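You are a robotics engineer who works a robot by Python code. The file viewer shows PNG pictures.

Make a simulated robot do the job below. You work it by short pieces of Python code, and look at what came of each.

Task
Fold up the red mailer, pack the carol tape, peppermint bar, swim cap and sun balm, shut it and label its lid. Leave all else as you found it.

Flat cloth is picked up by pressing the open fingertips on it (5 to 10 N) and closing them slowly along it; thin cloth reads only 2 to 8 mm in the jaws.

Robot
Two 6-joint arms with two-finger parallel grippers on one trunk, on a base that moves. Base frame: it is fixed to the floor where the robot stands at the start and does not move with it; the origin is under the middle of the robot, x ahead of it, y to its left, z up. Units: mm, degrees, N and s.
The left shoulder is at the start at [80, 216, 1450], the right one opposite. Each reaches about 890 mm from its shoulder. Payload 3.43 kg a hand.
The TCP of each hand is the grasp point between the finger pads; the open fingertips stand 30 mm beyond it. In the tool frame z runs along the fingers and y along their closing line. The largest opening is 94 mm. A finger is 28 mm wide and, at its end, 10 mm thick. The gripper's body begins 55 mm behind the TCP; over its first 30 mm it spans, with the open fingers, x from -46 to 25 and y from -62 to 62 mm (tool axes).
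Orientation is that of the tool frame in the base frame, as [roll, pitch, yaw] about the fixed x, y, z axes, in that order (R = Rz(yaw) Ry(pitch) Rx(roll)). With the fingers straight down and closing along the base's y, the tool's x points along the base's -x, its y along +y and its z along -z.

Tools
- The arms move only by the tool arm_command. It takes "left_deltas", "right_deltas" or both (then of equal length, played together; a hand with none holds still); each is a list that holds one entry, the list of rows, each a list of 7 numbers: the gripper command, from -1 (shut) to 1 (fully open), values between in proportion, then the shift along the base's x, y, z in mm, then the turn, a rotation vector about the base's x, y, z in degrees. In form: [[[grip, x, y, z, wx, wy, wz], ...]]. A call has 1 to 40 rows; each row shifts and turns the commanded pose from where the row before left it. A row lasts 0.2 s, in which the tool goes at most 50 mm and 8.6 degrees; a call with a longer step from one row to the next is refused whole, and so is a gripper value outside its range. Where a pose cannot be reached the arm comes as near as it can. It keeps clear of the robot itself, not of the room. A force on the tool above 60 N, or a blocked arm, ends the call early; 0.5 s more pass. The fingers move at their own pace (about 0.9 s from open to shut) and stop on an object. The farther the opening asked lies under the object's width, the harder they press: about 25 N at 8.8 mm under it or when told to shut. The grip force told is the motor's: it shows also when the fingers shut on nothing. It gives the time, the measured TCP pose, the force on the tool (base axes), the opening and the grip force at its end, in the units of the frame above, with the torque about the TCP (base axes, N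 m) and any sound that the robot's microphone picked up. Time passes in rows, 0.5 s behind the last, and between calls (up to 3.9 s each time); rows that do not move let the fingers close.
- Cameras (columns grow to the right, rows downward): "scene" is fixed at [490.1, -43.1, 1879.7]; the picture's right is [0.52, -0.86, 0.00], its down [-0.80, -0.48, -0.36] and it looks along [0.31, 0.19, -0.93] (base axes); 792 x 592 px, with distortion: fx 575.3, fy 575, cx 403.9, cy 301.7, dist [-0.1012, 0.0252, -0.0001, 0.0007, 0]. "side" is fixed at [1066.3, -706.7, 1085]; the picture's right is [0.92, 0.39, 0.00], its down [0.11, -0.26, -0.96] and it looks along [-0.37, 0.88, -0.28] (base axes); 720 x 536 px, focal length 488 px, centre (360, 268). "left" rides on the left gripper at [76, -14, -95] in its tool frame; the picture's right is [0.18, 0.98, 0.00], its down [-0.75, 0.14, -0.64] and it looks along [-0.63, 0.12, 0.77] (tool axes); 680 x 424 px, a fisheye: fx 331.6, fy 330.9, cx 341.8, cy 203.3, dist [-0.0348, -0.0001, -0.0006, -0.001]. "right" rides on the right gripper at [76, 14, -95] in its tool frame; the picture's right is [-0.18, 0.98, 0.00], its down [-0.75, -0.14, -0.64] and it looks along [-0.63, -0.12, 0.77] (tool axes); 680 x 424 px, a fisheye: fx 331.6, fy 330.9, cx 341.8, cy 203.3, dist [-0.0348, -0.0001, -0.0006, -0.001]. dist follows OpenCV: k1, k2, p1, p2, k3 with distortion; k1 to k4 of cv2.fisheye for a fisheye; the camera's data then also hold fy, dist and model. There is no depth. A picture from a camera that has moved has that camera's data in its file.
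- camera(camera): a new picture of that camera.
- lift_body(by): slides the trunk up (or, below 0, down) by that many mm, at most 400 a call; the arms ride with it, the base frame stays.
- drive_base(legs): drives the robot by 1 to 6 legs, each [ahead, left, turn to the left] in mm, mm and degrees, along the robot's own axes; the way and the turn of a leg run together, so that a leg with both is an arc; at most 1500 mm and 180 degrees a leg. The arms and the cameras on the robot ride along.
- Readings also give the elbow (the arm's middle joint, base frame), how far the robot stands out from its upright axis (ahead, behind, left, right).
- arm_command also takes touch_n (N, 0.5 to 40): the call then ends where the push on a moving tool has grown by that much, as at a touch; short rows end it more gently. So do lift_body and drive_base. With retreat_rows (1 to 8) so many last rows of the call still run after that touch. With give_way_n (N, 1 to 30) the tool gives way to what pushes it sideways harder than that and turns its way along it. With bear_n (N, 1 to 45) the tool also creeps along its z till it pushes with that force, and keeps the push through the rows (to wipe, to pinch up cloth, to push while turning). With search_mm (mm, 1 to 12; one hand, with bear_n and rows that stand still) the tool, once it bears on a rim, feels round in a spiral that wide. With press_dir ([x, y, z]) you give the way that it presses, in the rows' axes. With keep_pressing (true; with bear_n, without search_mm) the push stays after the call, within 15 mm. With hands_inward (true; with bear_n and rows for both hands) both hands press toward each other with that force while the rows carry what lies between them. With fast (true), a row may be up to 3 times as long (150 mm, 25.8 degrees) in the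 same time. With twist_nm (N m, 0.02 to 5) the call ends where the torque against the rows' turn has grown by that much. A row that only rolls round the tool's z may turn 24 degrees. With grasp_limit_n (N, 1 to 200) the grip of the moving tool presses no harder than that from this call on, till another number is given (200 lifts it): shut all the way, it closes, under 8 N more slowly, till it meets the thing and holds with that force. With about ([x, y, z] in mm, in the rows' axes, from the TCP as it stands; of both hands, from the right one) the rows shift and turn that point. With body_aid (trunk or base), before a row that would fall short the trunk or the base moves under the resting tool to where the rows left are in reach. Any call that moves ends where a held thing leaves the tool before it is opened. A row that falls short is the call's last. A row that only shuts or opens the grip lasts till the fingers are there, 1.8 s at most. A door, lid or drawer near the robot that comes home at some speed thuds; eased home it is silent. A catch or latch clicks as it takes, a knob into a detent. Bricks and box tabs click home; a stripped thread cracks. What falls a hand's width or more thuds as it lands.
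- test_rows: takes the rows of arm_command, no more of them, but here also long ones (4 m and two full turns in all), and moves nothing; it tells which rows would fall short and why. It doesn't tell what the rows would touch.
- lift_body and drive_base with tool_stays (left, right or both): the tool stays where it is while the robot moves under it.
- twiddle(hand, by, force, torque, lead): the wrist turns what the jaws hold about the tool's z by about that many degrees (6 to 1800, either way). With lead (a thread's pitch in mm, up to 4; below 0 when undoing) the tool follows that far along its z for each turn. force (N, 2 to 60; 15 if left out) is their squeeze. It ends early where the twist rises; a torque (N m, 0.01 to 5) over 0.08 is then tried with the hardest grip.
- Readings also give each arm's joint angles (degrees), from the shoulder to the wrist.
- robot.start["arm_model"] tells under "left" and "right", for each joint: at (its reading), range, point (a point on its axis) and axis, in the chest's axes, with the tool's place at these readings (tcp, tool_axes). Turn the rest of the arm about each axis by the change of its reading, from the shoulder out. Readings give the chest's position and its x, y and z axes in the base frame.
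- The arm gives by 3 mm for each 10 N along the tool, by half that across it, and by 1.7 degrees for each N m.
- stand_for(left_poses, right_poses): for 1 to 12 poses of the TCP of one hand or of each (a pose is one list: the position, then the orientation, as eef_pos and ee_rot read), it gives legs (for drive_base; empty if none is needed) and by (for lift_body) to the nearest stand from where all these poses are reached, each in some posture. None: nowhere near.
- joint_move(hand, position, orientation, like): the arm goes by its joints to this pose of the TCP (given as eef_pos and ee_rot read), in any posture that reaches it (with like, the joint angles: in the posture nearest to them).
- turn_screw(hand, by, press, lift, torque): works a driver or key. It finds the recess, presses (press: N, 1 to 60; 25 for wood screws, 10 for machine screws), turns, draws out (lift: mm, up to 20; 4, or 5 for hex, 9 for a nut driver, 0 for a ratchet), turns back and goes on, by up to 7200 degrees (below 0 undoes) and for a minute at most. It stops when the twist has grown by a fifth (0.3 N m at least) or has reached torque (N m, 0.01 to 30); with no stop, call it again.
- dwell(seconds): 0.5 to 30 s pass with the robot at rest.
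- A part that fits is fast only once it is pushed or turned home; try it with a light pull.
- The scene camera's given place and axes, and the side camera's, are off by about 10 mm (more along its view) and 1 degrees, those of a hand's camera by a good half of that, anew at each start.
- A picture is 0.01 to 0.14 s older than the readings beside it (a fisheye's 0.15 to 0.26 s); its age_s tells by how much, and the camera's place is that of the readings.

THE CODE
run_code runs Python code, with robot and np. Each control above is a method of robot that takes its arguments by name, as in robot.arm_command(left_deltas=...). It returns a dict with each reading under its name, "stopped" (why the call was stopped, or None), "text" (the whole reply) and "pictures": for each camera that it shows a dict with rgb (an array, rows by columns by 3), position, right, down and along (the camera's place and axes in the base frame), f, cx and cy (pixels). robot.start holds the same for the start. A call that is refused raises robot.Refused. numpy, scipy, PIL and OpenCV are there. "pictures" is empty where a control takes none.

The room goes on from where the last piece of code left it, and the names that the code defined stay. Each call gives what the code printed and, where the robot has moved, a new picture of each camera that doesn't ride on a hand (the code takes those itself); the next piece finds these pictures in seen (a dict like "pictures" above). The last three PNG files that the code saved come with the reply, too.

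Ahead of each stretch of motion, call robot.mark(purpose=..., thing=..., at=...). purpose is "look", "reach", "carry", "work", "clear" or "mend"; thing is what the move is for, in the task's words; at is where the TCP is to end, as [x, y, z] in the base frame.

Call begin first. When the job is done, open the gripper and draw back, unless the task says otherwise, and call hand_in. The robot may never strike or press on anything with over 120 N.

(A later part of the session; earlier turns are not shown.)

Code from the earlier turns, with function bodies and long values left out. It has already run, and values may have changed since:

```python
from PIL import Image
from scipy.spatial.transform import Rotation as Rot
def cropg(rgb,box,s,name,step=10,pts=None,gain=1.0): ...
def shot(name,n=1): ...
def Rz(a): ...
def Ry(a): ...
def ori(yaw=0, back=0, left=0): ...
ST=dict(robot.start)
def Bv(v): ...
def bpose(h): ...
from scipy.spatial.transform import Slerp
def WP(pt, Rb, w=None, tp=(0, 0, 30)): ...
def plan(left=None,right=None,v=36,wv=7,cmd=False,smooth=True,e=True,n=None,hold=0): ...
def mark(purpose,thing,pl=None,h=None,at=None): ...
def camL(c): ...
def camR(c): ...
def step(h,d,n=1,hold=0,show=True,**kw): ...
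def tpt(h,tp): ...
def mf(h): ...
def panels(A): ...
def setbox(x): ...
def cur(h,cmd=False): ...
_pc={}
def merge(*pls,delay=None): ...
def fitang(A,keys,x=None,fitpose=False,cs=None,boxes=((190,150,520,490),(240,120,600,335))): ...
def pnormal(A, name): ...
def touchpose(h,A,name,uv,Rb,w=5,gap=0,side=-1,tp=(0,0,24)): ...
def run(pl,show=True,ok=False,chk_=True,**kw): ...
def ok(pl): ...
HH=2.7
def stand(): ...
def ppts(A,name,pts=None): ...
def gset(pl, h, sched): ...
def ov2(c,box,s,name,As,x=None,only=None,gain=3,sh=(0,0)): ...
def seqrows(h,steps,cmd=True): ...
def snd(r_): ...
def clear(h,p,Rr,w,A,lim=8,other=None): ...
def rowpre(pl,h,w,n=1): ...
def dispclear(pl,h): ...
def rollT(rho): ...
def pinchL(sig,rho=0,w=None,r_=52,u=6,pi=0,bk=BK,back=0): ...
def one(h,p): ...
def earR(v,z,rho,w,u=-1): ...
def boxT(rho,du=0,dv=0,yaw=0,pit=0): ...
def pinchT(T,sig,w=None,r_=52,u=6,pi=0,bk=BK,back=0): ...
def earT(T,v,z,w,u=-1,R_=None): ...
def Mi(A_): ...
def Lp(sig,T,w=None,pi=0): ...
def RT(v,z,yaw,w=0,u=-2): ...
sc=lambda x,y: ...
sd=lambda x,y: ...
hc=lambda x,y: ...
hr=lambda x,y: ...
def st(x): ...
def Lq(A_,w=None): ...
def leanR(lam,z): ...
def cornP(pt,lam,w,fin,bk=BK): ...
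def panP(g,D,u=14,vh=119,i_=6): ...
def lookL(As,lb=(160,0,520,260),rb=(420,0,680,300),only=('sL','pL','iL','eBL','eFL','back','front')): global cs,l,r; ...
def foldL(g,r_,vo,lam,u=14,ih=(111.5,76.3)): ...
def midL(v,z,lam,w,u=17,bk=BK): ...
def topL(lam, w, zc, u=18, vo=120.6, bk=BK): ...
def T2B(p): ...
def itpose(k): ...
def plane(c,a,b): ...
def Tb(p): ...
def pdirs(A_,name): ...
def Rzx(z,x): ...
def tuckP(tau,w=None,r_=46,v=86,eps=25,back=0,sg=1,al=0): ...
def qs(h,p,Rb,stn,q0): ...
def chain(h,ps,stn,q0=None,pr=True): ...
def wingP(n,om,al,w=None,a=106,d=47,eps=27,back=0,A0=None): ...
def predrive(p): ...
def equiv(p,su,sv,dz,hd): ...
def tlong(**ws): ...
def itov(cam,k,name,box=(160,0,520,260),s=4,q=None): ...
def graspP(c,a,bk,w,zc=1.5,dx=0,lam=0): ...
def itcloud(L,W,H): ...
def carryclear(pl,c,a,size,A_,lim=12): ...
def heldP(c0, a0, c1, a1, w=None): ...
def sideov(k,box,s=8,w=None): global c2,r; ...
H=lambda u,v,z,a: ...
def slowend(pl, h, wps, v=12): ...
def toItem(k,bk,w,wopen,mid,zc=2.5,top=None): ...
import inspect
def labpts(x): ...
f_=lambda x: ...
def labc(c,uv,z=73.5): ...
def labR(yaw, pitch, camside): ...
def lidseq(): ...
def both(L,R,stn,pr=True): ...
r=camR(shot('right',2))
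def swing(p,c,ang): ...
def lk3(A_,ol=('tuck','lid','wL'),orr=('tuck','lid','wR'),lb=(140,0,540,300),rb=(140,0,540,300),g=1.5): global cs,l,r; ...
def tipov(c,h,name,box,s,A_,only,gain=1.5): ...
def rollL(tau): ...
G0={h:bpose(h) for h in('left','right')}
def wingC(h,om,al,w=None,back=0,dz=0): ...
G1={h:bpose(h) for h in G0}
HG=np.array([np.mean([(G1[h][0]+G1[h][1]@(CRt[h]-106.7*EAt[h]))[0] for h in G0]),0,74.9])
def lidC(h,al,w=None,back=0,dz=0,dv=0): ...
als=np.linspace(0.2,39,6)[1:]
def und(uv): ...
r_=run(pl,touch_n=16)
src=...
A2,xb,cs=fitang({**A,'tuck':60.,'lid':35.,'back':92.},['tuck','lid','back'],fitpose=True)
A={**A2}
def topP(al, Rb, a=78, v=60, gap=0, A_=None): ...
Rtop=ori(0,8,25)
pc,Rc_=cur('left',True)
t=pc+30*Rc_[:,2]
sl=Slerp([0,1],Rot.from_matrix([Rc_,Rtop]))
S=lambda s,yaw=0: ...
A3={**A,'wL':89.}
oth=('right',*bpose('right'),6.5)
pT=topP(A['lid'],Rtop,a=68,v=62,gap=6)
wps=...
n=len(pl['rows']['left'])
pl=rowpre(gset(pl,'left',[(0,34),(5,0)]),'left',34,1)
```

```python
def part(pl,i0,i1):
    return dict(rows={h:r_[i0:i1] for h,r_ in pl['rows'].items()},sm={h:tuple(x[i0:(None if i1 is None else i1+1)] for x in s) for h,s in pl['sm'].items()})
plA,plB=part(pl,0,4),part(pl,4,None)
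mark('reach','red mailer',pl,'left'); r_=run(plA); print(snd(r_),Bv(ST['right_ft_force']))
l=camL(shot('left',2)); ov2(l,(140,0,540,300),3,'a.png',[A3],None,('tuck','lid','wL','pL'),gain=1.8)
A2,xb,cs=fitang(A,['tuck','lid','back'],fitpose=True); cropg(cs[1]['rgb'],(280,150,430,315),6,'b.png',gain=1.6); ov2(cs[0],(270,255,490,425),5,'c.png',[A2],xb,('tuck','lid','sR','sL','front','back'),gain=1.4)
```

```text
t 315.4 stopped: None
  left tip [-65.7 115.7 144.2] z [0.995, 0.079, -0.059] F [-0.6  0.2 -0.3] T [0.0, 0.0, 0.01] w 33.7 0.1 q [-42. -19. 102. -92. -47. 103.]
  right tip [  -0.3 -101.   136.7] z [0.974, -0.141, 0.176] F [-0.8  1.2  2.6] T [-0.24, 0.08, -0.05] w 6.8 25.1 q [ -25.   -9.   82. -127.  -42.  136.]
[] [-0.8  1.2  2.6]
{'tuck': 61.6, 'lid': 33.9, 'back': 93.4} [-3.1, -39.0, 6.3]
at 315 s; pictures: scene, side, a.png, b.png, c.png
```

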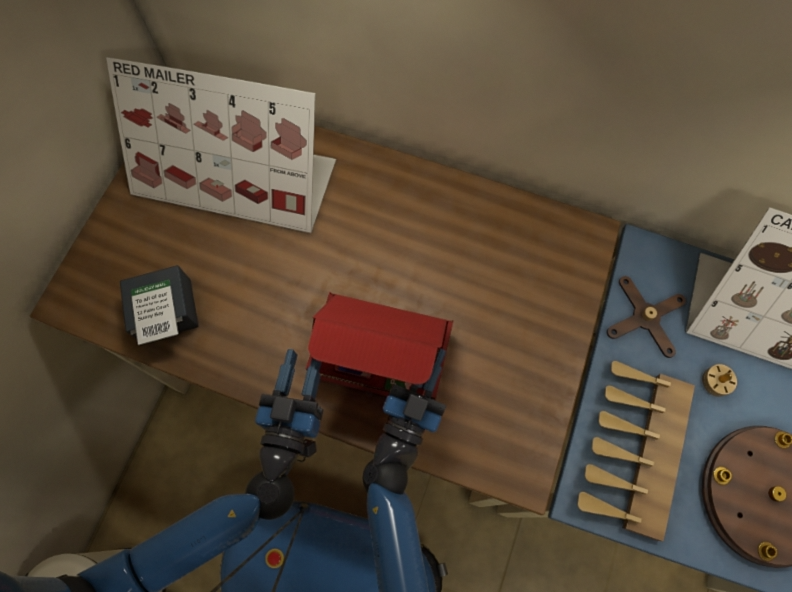

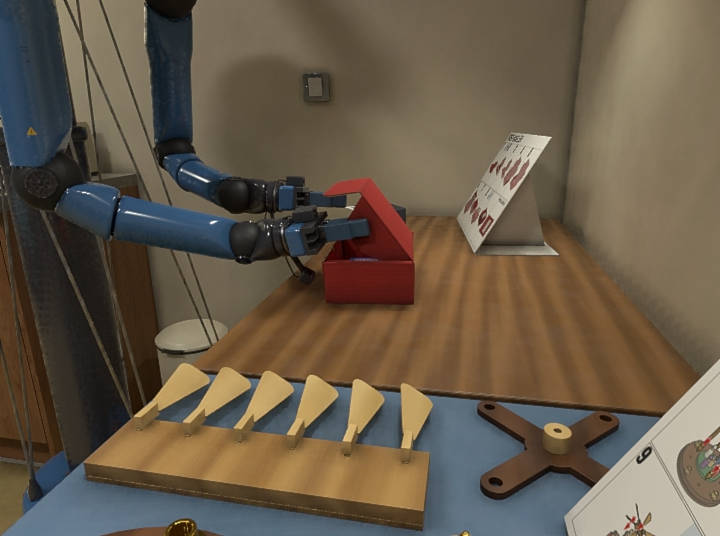

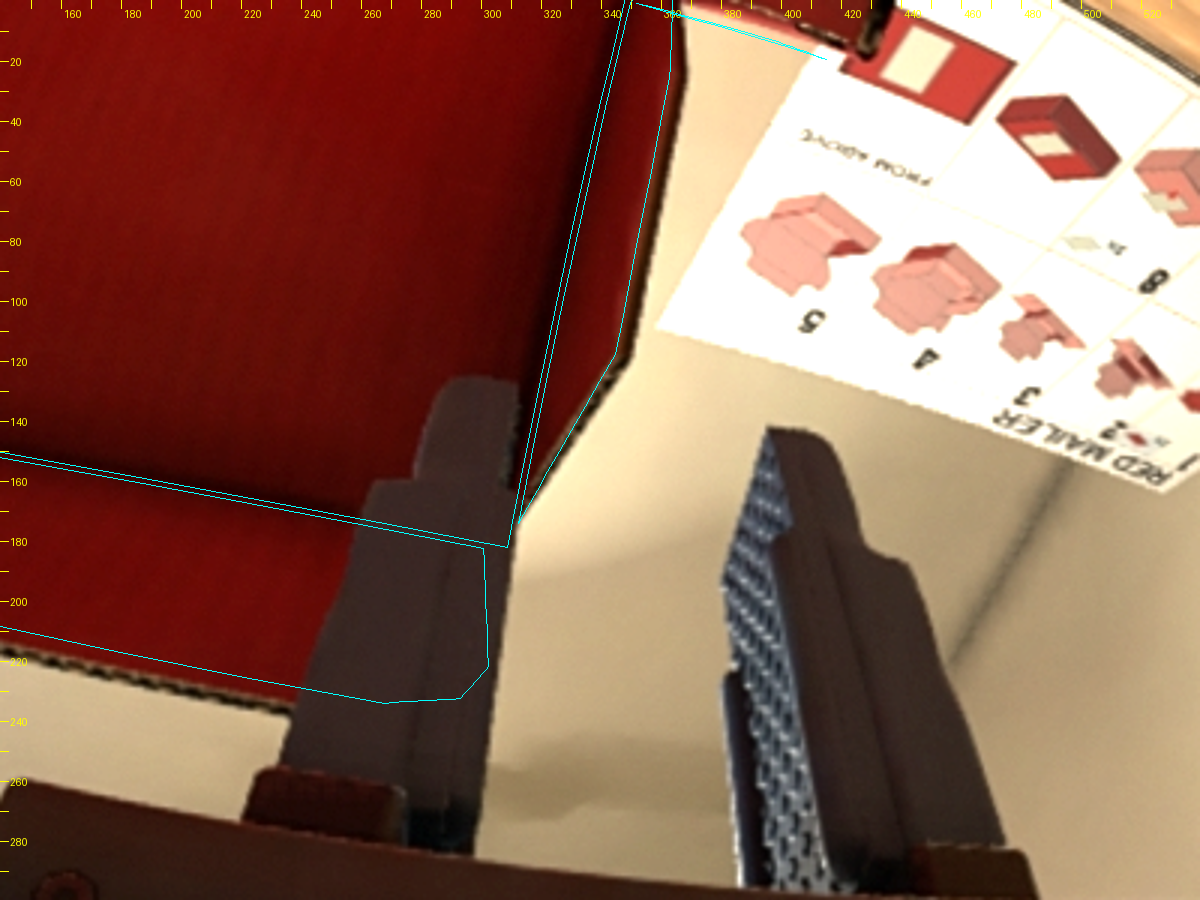

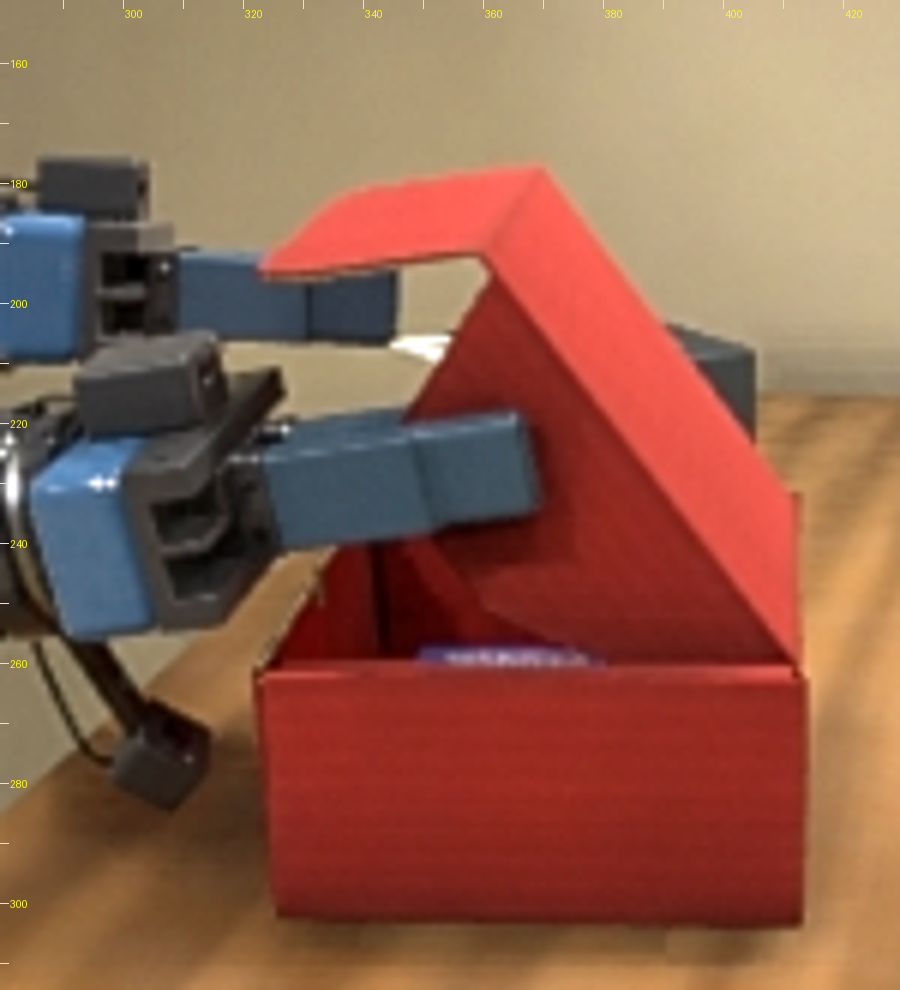

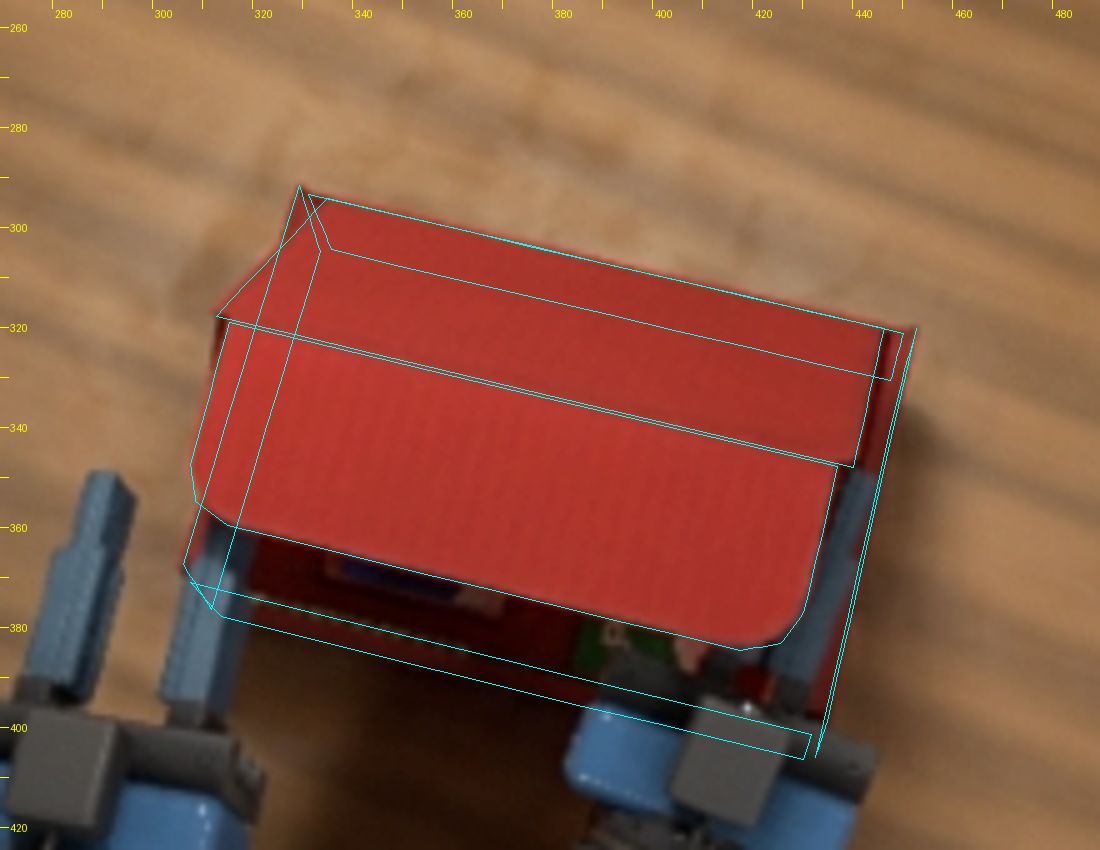

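```python
r_=run(plB); setbox(xb); A={**A2,'wL':89.}
nl=pnormal(A,'lid'); print(nl,tpt('left',(0,0,30)),clear('left',*bpose('left'),5,A,20))
d=nl*16; mark('work','red mailer',at=bpose('left')[0]+d*.5)
r_=step('left',d,n=8,touch_n=2.5); print(snd(r_),clear('left',*bpose('left'),5,A,20),Bv(ST['left_ft_force']),Bv(ST['right_ft_force']))
A2,xb,cs=fitang(A,['tuck','lid','back'],fitpose=True); ov2(cs[1],(280,130,430,315),6,'b.png',[A2],xb,('tuck','lid','wR','sR','front','back'),gain=1.6); ov2(cs[0],(250,235,490,425),5,'c.png',[A2],xb,('tuck','lid','sR','sL','front','back'),gain=1.4)
```

```text
t 318.4 stopped: None
  left tip [ 51.6  61.5 141.2] z [0.127, -0.425, -0.896] F [ 0.1 -0.7  0.6] T [-0.0, 0.03, -0.01] w 0.0 19.4 q [-10.  25.  85.  24. -97.  14.]
  right tip [  -0.6 -100.9  136.6] z [0.974, -0.14, 0.176] F [0.3 1.  1.8] T [-0.27, 0.05, -0.04] w 6.8 24.9 q [ -25.   -9.   82. -128.  -42.  136.]
[-0.8  0.  -0.6] [ 52.5  60.4 141.2] [(7, 'tip+', 'lid')]
t 320.2 stopped: stopped in row 6 (left hand): the force on the tool changed by as much as was asked; the commanded pose now lies on the row's line, as far along as the tool got
  left tip [ 45.1  59.4 136.4] z [0.123, -0.426, -0.896] F [-0.1  0.1  0.4] T [-0.01, -0.02, 0.01] w 0.0 19.6 q [-10.  24.  86.  23. -97.  14.]
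  right tip [  -1.6 -101.7  136.5] z [0.973, -0.151, 0.174] F [-0.4 -0.3  1.7] T [-0.08, 0.02, 0.0] w 6.8 24.8 q [ -25.   -9.   82. -128.  -42.  136.]
[] [(0, 'tip+', 'lid')] [-0.1  0.1  0.4] [-0.4 -0.3  1.7]
{'tuck': 61.0, 'lid': 33.8, 'back': 93.7} [-4.0, -39.2, 6.8]
at 320 s; pictures: scene, side, b.png, c.png
```

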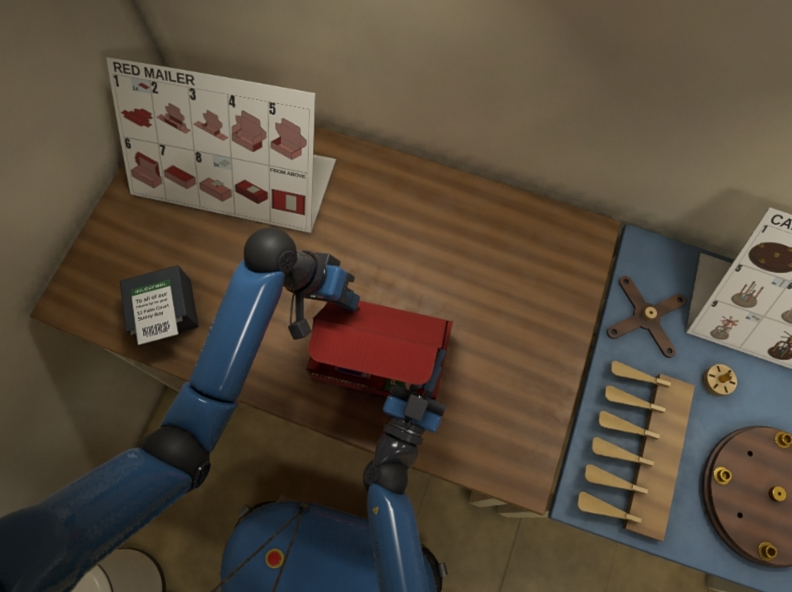

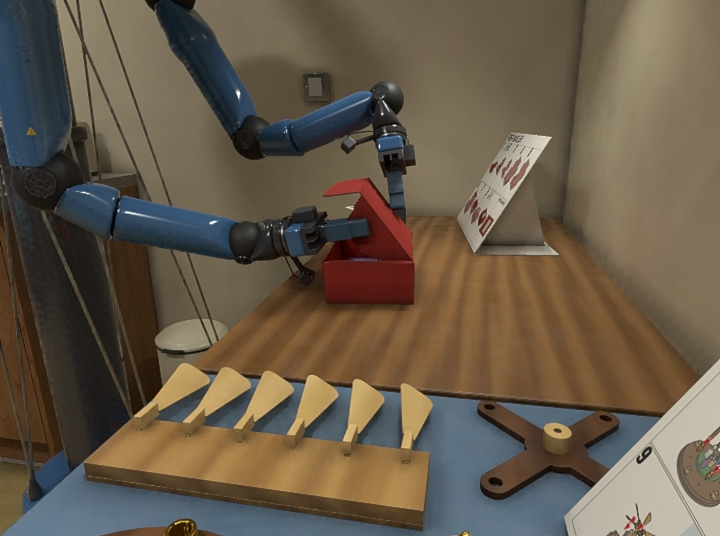

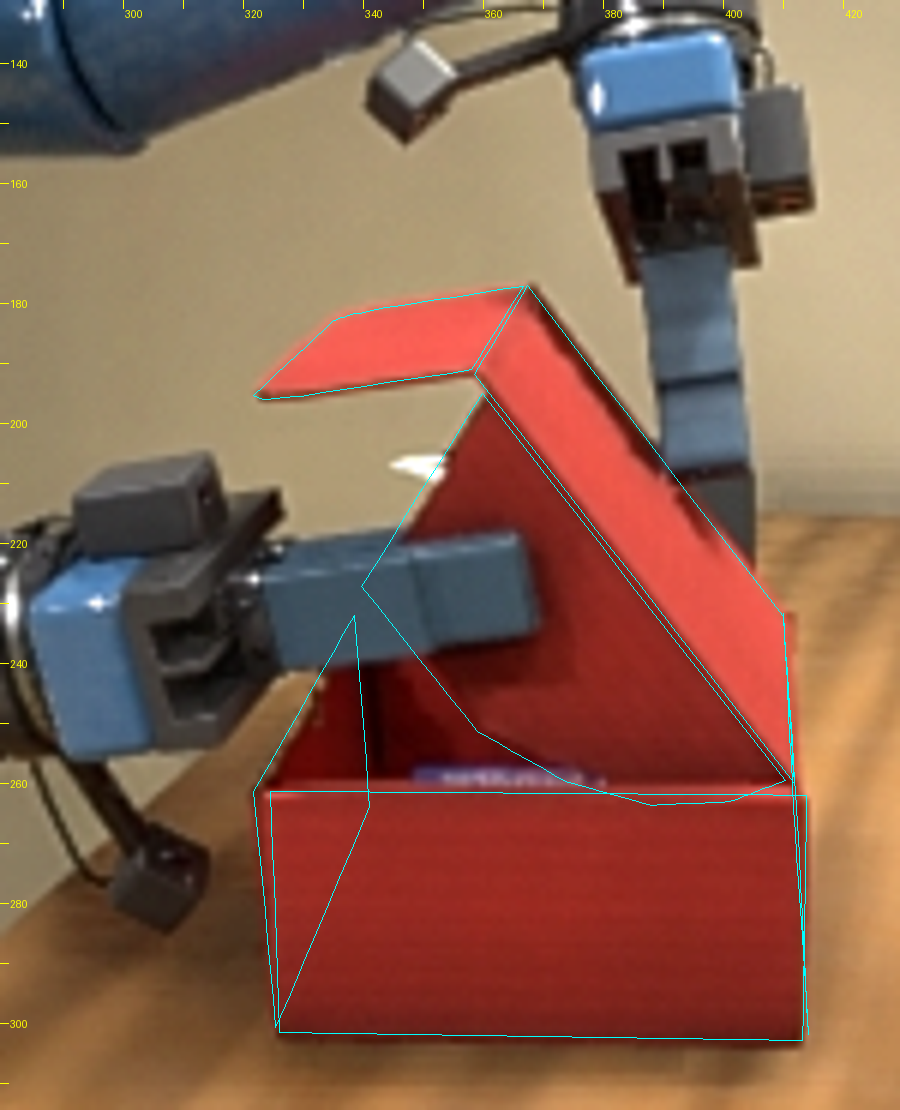

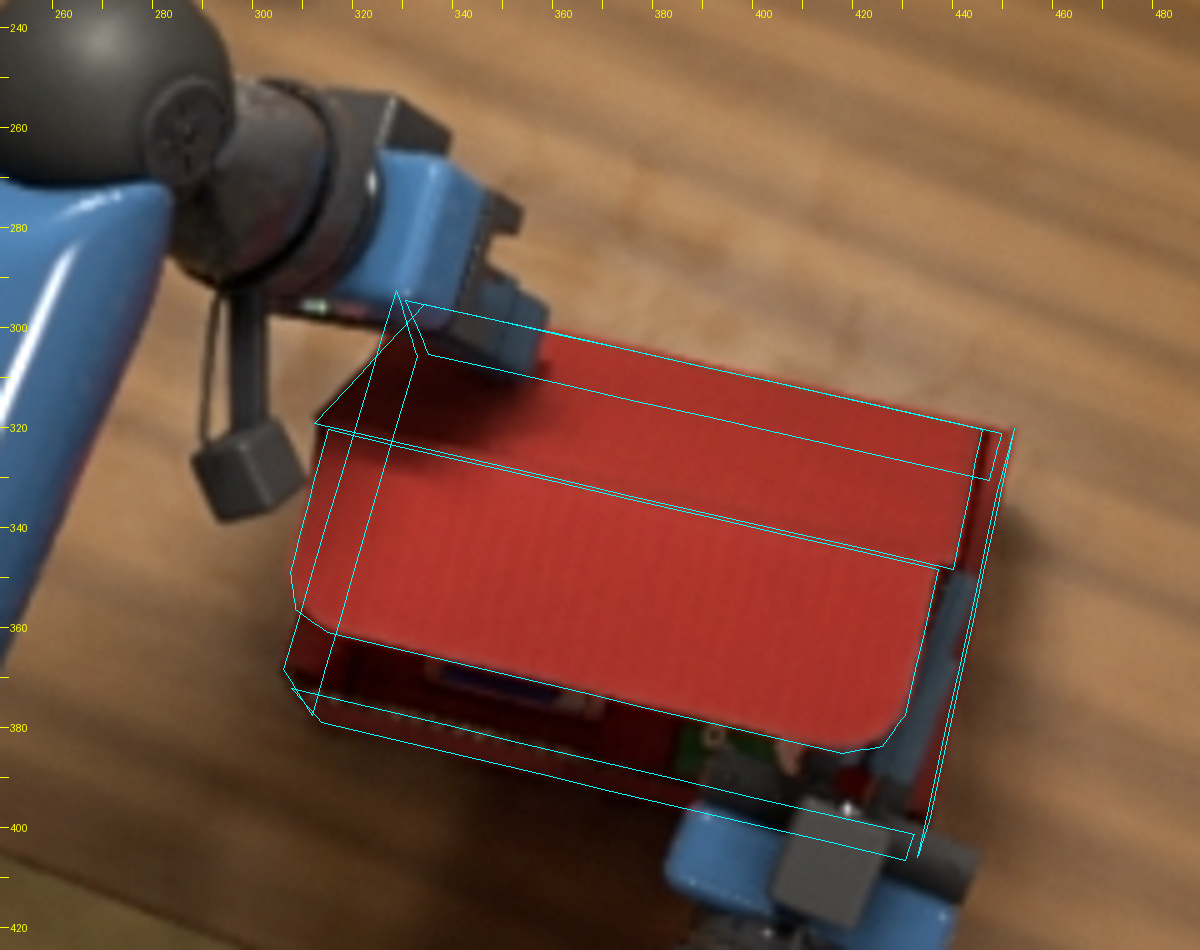

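```python
setbox(xb); A={**A2,'wL':89.,'wR':89.}
def AL(tr,tau=None,A_=None):   # model with the lid tr degrees from upright
    A_=A_ or A; return {**A_,'lid':tr-(A_['back']-90),**({} if tau is None else {'tuck':tau})}
def hinge(A_): return ppts(A_,'lid',[(149.5,0)])[0]+1.3*pnormal(A_,'lid')
tr0=A['lid']+A['back']-90; HG=hinge(A); pL1,RL1=bpose('left'); TPL=np.array([14,7,29.]); cL1=pL1+RL1@TPL; print(tr0,HG,cL1,np.linalg.norm((cL1-HG)[[0,2]]),(cL1-HG)@pnormal(A,'lid'))
def arcL(tr,press=0):
    c=HG+Ry(-(tr-tr0))@(cL1-HG+press*pnormal(A,'lid')); return (c-RL1@TPL,RL1,0)
def RH(pitch,yaw=0): return Rz(yaw)@ori(0,90-pitch,0)
def tuckC(tr,tau,r=42,v=-38,gap=0,pitch=8,yaw=-3,A_=None):
    A_=AL(tr,tau,A_); c=ppts(A_,'tuck',[(296.5+r,v)])[0]-pnormal(A_,'tuck')*(1.35+gap); return WP(c,RH(pitch,yaw),0,tp=(14,0,30))
pc,Rc_=cur('right',True); t=pc+30*Rc_[:,2]; print(t,bpose('right')[0]-pc,Rc_.round(2),RH(8).round(2))
e_=tuckC(54,61,gap=9); print(e_[0]+30*e_[1][:,2])
wps=[WP(t+(-32,-2,2),RH(-6,-8),34),WP((-72,-103,143),RH(1,-7),34),WP((-112,-80,160),RH(8,-5),0),WP((-114,-52,172),RH(10,-4),0),e_]
pR=plan(right=wps,v=26,wv=7,cmd=True); n=len(pR['rows']['right']); pR=rowpre(gset(pR,'right',[(0,34),(4,0)]),'right',34,1); pR=rowpre(pR,'right',0,1); n+=2
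trs=np.r_[[tr0]*7,tr0+(54-tr0)*(1-np.cos(np.linspace(0,np.pi,n-5)[1:]))/2][:n+1]; print(n,len(trs),trs.round(0))
pL=seqrows('left',[(arcL(x,1.5),1) for x in trs[1:]],cmd=False)
pl=merge(pL,pR); print(ok(pl))
for i in range(n+1):
    p,R_,g_=[x[i] for x in pl['sm']['right']]; print(i,round(trs[i]),(p+30*R_[:,2]).round(0),clear('right',p,R_,34 if i<9 else 5,AL(trs[i]),20,('left',pl['sm']['left'][0][i],RL1,5))[:4],[c for c in clear('left',pl['sm']['left'][0][i],RL1,5,AL(trs[i]),12)])
chain('right',list(zip(*pl['sm']['right'][:2]))[2:],(*stand(),0))
chain('right',[e_]+[tuckC(a,b) for a,b in((54,61),(54,85),(54,108),(62,108),(71,100))],(*stand(),0));
```

```text
37.47475848410599 [71.8  0.  75.5] [ 33.2  66.2 132.4] 68.65953498680625 -3.9888484948996195
[  -1.7 -102.7  136.7] [ 0.1  0.9 -0.1] [[ 0.2  0.1  1. ]
 [ 0.1  1.  -0.2]
 [-1.   0.1  0.2]] [[-0.1  0.   1. ]
 [ 0.   1.   0. ]
 [-1.   0.  -0.1]]
[-88.2 -38.1 168.6]
11 12 [37. 37. 37. 37. 37. 37. 37. 39. 43. 48. 52. 54.]
True
0 37 [  -2. -103.  137.] [(-2, 'fing-', 'wR'), (10, 'tip+', 'lid'), (16, 'cam', 'front'), (16, 'cam', 'table')] [(1, 'tip+', 'lid')]
1 37 [  -2. -103.  137.] [(-2, 'fing-', 'wR'), (10, 'tip+', 'lid'), (16, 'cam', 'front'), (16, 'cam', 'table')] [(0, 'tip+', 'lid')]
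2 37 [  -2. -103.  137.] [(-2, 'fing-', 'wR'), (10, 'tip+', 'lid'), (16, 'cam', 'front'), (16, 'cam', 'table')] [(0, 'tip+', 'lid')]
3 37 [ -12. -104.  137.] [(1, 'fing-', 'wR'), (18, 'tip+', 'lid'), (19, 'cam', 'table')] [(0, 'tip+', 'lid')]
4 37 [ -36. -105.  139.] [(8, 'tip-', 'wR')] [(0, 'tip+', 'lid')]
5 37 [ -60. -104.  141.] [(14, 'tip-', 'wR')] [(0, 'tip+', 'lid')]
6 37 [ -84. -101.  146.] [] [(0, 'tip+', 'lid')]
7 39 [-106.  -88.  155.] [(19, 'tip+', 'tuck')] [(0, 'tip+', 'lid')]
8 43 [-113.  -71.  165.] [(17, 'tip+', 'tuck')] [(0, 'tip+', 'lid')]
9 48 [-113.  -49.  172.] [(14, 'tip+', 'tuck')] [(0, 'tip+', 'lid')]
10 52 [-98. -40. 171.] [(12, 'tip+', 'tuck')] [(0, 'tip+', 'lid')]
11 54 [-88. -38. 169.] [(9, 'tip+', 'tuck')] [(0, 'tip+', 'lid')]
   right [-24, -10, 83, -128, -43, 137] [-24, -13, 86, -125, -42, 132] [-26, -18, 93, -119, -39, 122] [-28, -22, 100, -108, -38, 112] [-32, -26, 106, -98, -39, 102] [-38, -29, 112, -88, -44, 94] [-43, -29, 116, -81, -48, 86] [-47, -27, 117, -78, -52, 83] [-45, -25, 114, -79, -49, 83] [-44, -23, 113, -80, -47, 84]
   right [-44, -23, 113, -80, -47, 84] [-43, -23, 111, -81, -46, 85] [-41, -21, 107, -83, -44, 88] [-39, -19, 104, -84, -42, 89] [-40, -19, 101, -88, -42, 94] [-41, -19, 97, -92, -44, 100]
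at 320 s; pictures: scene, side
```

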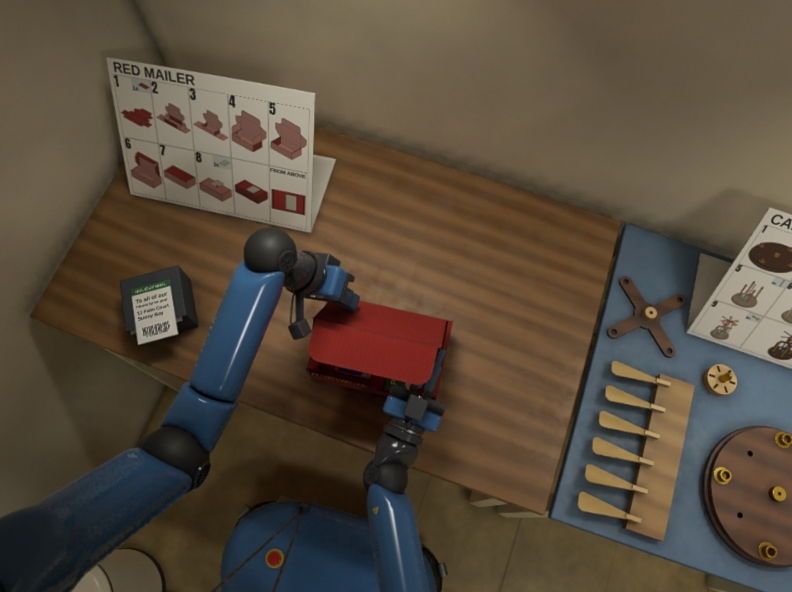

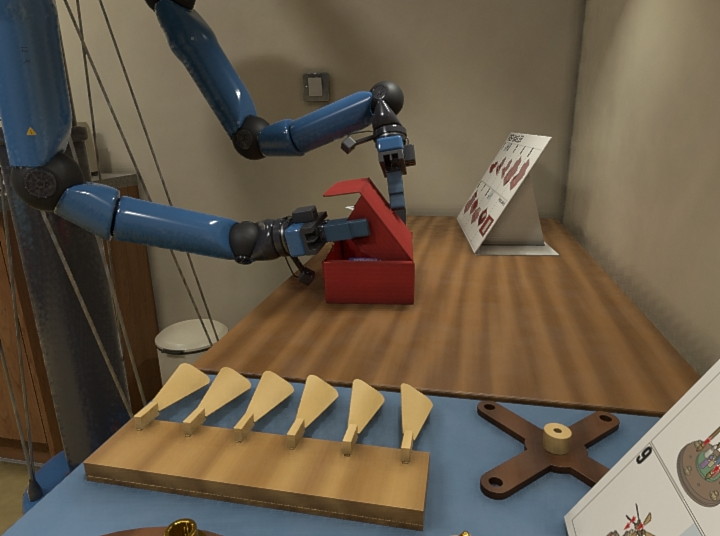

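```python
pR=plan(right=wps,v=26,wv=7,cmd=True); pR=rowpre(gset(pR,'right',[(0,44),(3,0)]),'right',44,1); pR=rowpre(pR,'right',0,1)
pl=merge(pL,pR); print(ok(pl),np.round(pl['rows']['right'],1)[:7,0],np.round(pl['rows']['left'],1)[:3])
for h in pl['rows']: pl['rows'][h]=pl['rows'][h]+[[-1.,0,0,0,0,0,0]]*2
mark('reach','red mailer',pl,'right'); r_=run(pl); print(snd(r_),mf('left'),mf('right'))
def lk2(A_,keys=('tuck','lid','back'),b=(280,130,430,315)):
    global A2,xb,cs,r
    A2,xb,cs=fitang(A_,list(keys),fitpose=True); ov2(cs[1],b,6,'b.png',[A2],xb,('tuck','lid','wR','sR','front','back'),gain=1.6); a=np.array(Image.open('b.png')); Image.fromarray(np.hstack([a,np.array(cropg(cs[1]['rgb'],b,6,'b.png',gain=1.6))])).save('b.png')
    ov2(cs[0],(260,255,490,435),5,'c.png',[A2],xb,('tuck','lid','sR','sL','front','back'),gain=1.4); r=camR(shot('right',2)); ov2(r,(40,0,640,330),2,'a.png',[A2],xb,('tuck','lid','front'),gain=1.6); print('lid from upright',A2['lid']+A2['back']-90)
lk2(AL(54))
```

```text
True [-1.  -0.1 -0.1 -0.1 -0.1 -1.  -1. ] [[-1.  -1.1 -0.4 -0.9  0.   0.   0. ]
 [-1.   0.   0.   0.   0.   0.   0. ]
 [-1.   0.   0.   0.   0.   0.   0. ]]
t 323.7 stopped: None
  left tip [ 31.8  58.6 122. ] z [0.122, -0.427, -0.896] F [ 0.1 -0.4  5.4] T [-0.05, 0.02, -0.03] w 0.0 19.7 q [-10.  21.  88.  23. -96.  14.]
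  right tip [-88.4 -38.3 168.5] z [0.989, -0.045, -0.143] F [ 0.2 -0.5 -0.3] T [0.01, 0.01, 0.0] w 0.0 17.0 q [-44. -22. 112. -78. -46.  82.]
[] [0.8 0.  6. ] [0.  0.2 0.2]
{'tuck': 59.5, 'lid': 49.1, 'back': 93.9} [-4.9, -39.0, 7.1]
lid from upright 52.96390963361506
at 324 s; pictures: scene, side, b.png, c.png, a.png
```

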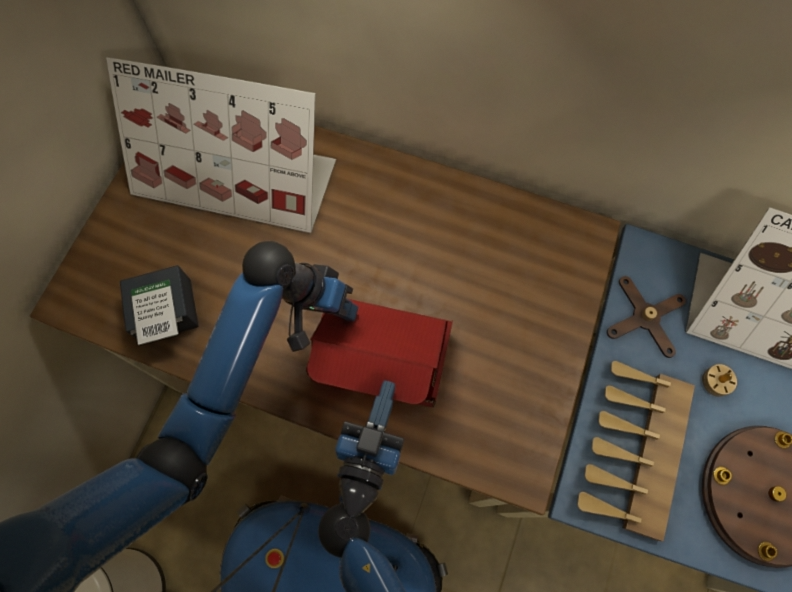

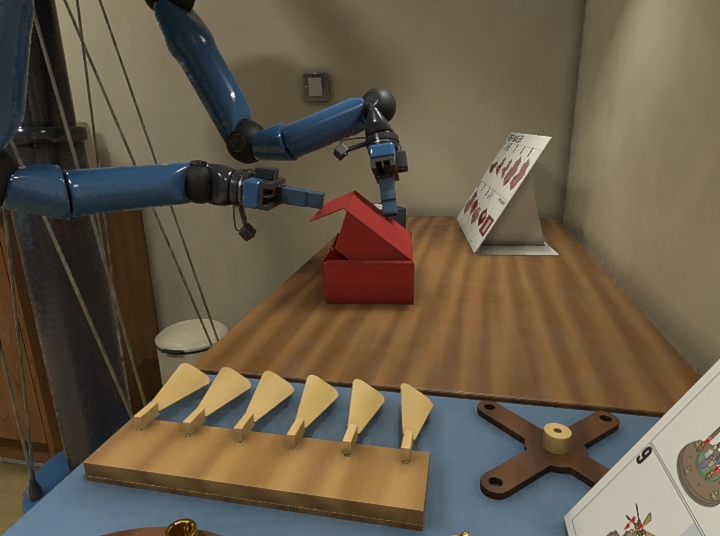

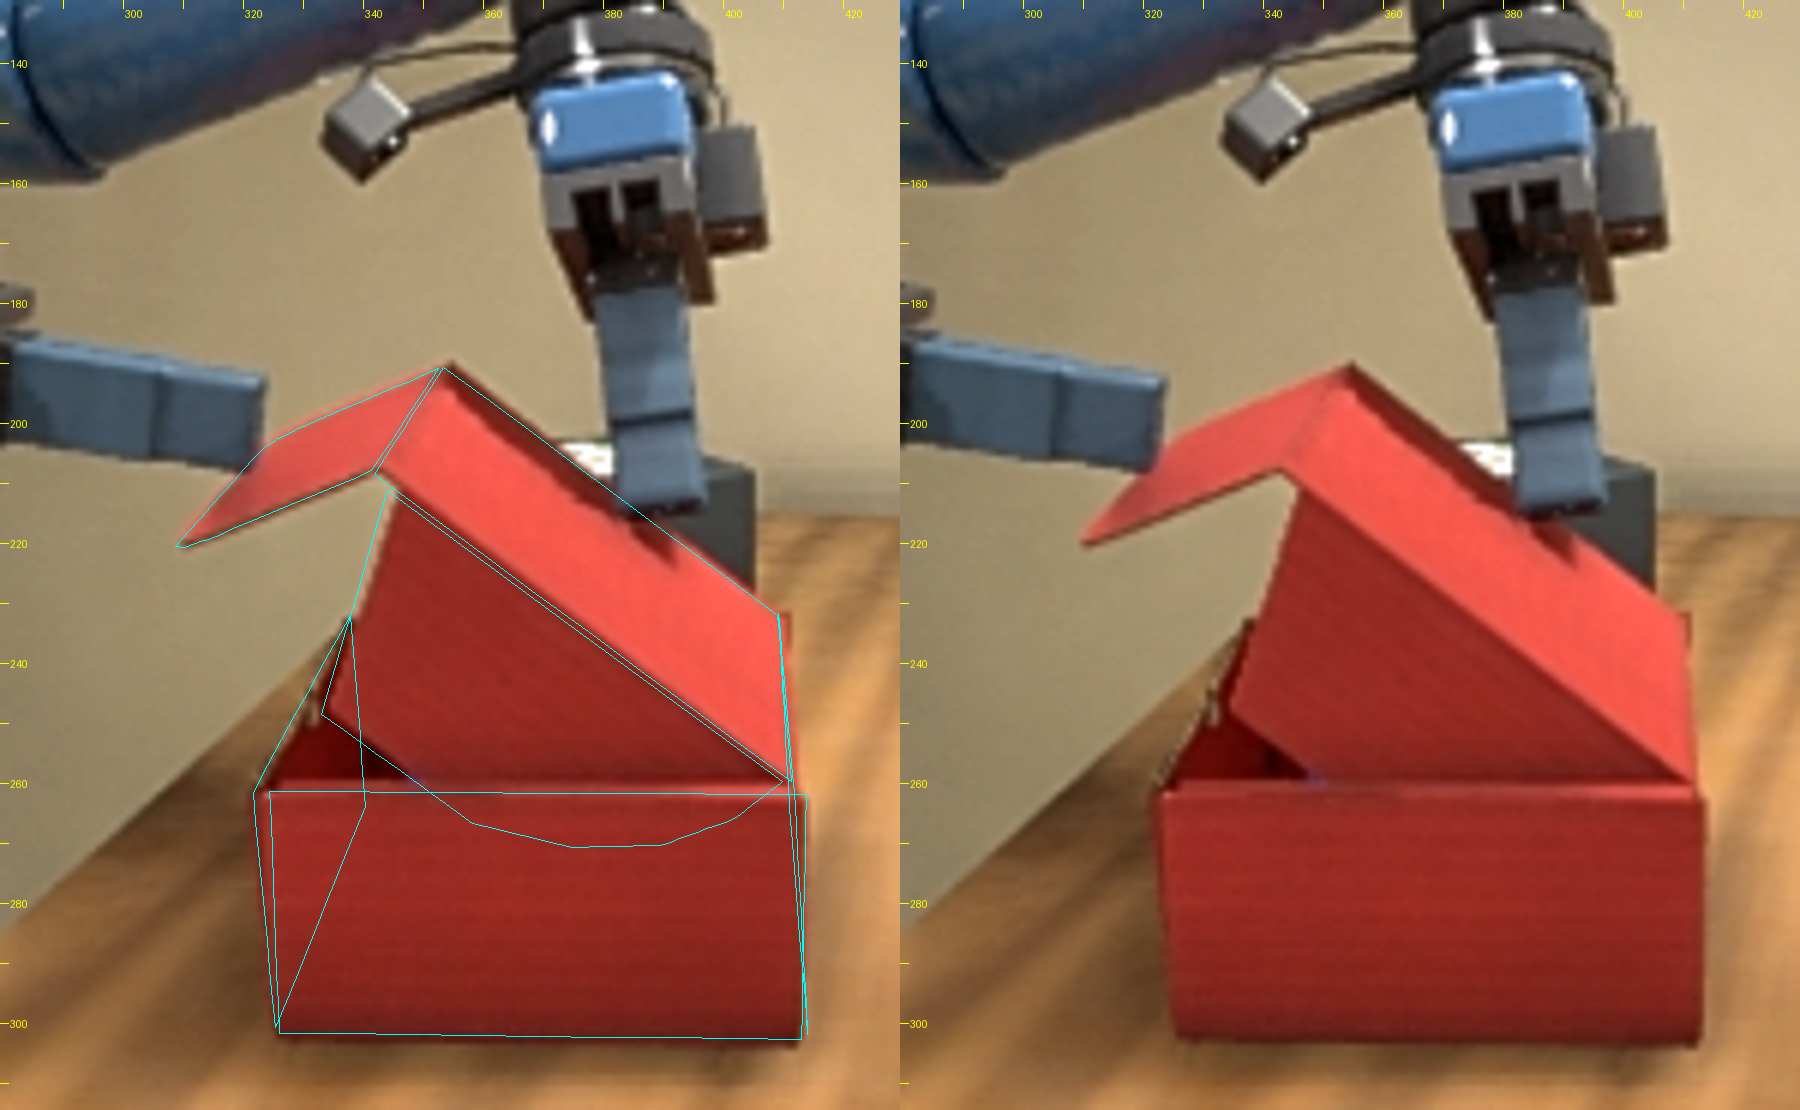

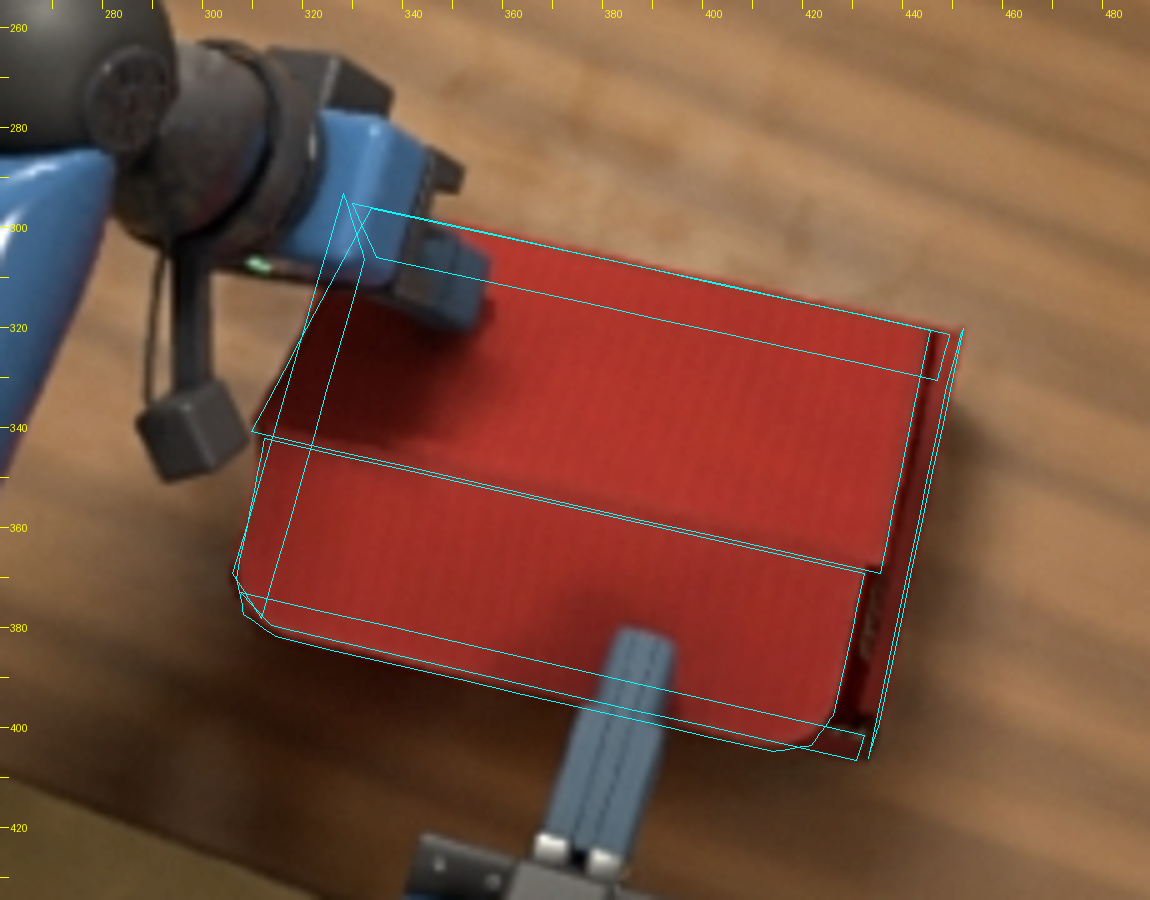

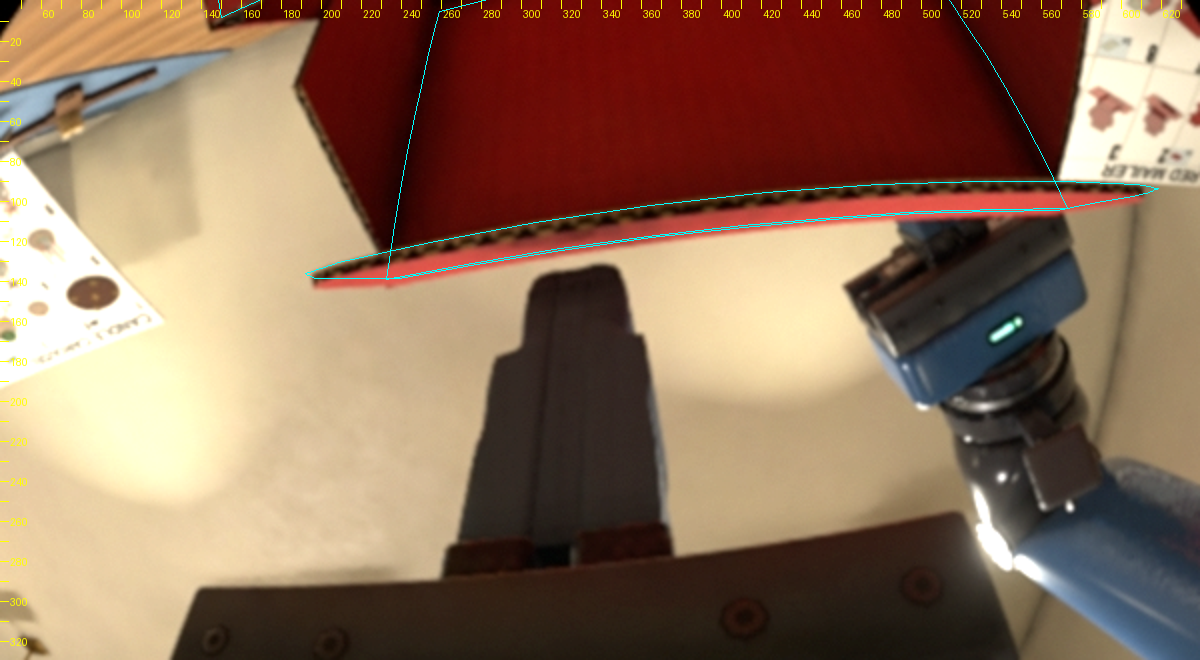

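```python
setbox(xb); A={**A2}
print(cur('left',True)[0]-arcL(54,1.5)[0],hinge(A),HG)
pcL,RcL=cur('left',True); cL2=tpt('left',TPL); HG=hinge(A); tr1=A['lid']+A['back']-90
def arcL(tr): return (pcL+(HG+Ry(-(tr-tr1))@(cL2-HG)-cL2),RcL,0)
sched=[(53,59.5,43,3),(53,63,43,0),(53.4,69,43,0),(54,76,43,0),(54.8,83,42.5,0),(55.6,90,42,0),(56.4,96,42,0),(57.1,101,41.5,0),(57.7,105,41,0),(58,108,41,0)]
pR=seqrows('right',[(tuckC(a,b,r=rr,gap=g),1) for a,b,rr,g in sched]); pL=seqrows('left',[(arcL(a),1) for a,b,rr,g in sched])
pl=merge(pL,pR)
for h in pl['rows']: pl['rows'][h]=pl['rows'][h]+[[-1.,0,0,0,0,0,0]]*3
print(ok(pl),np.round(np.array(pl['rows']['right'])[:,1:4],1).tolist())
print(clear('right',*tuckC(58,108,r=41)[:2],5,AL(58,108),25),ppts(AL(58,108),'tuck',[(361.5,0)]).round(1))
mark('work','red mailer',pl,'right'); r_=run(pl); print(snd(r_),mf('left'),mf('right'))
lk2(AL(58,105),b=(280,150,430,315))
```

```text
[ 0.9 -0.4  0.2] [71.5  0.  75.5] [71.8  0.  75.5]
True [[1.8, 0.2, -2.0], [2.0, 0.7, -5.2], [1.4, 0.5, -5.2], [2.1, 0.7, -6.0], [2.8, 0.9, -5.8], [3.2, 1.1, -5.1], [2.8, 0.9, -4.5], [2.7, 0.9, -3.0], [2.3, 0.8, -2.1], [1.7, 0.6, -1.4], [0.0, 0.0, 0.0], [0.0, 0.0, 0.0], [0.0, 0.0, 0.0]]
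[(0, 'tip+', 'tuck'), (14, 'tip+', 'lid')] [[-70.1   0.   90.7]]
t 326.5 stopped: None
  left tip [ 27.9  58.8 118. ] z [0.12, -0.426, -0.897] F [ 0.6 -0.5  3. ] T [-0.03, -0.02, -0.01] w 0.0 19.4 q [-10.  20.  88.  23. -95.  14.]
  right tip [-64.6 -38.3 128.7] z [0.988, -0.053, -0.142] F [-2.5 -2.6  1. ] T [0.0, 0.04, 0.0] w 0.0 17.3 q [-41. -18. 103. -84. -41.  89.]
[] [1.  0.1 3.3] [-3.  -1.8  1.2]
{'tuck': 156.8, 'lid': 55.1, 'back': 94.0} [-2.1, -38.7, 7.7]
lid from upright 59.12753279037568
at 327 s; pictures: scene, side, b.png, c.png, a.png
```

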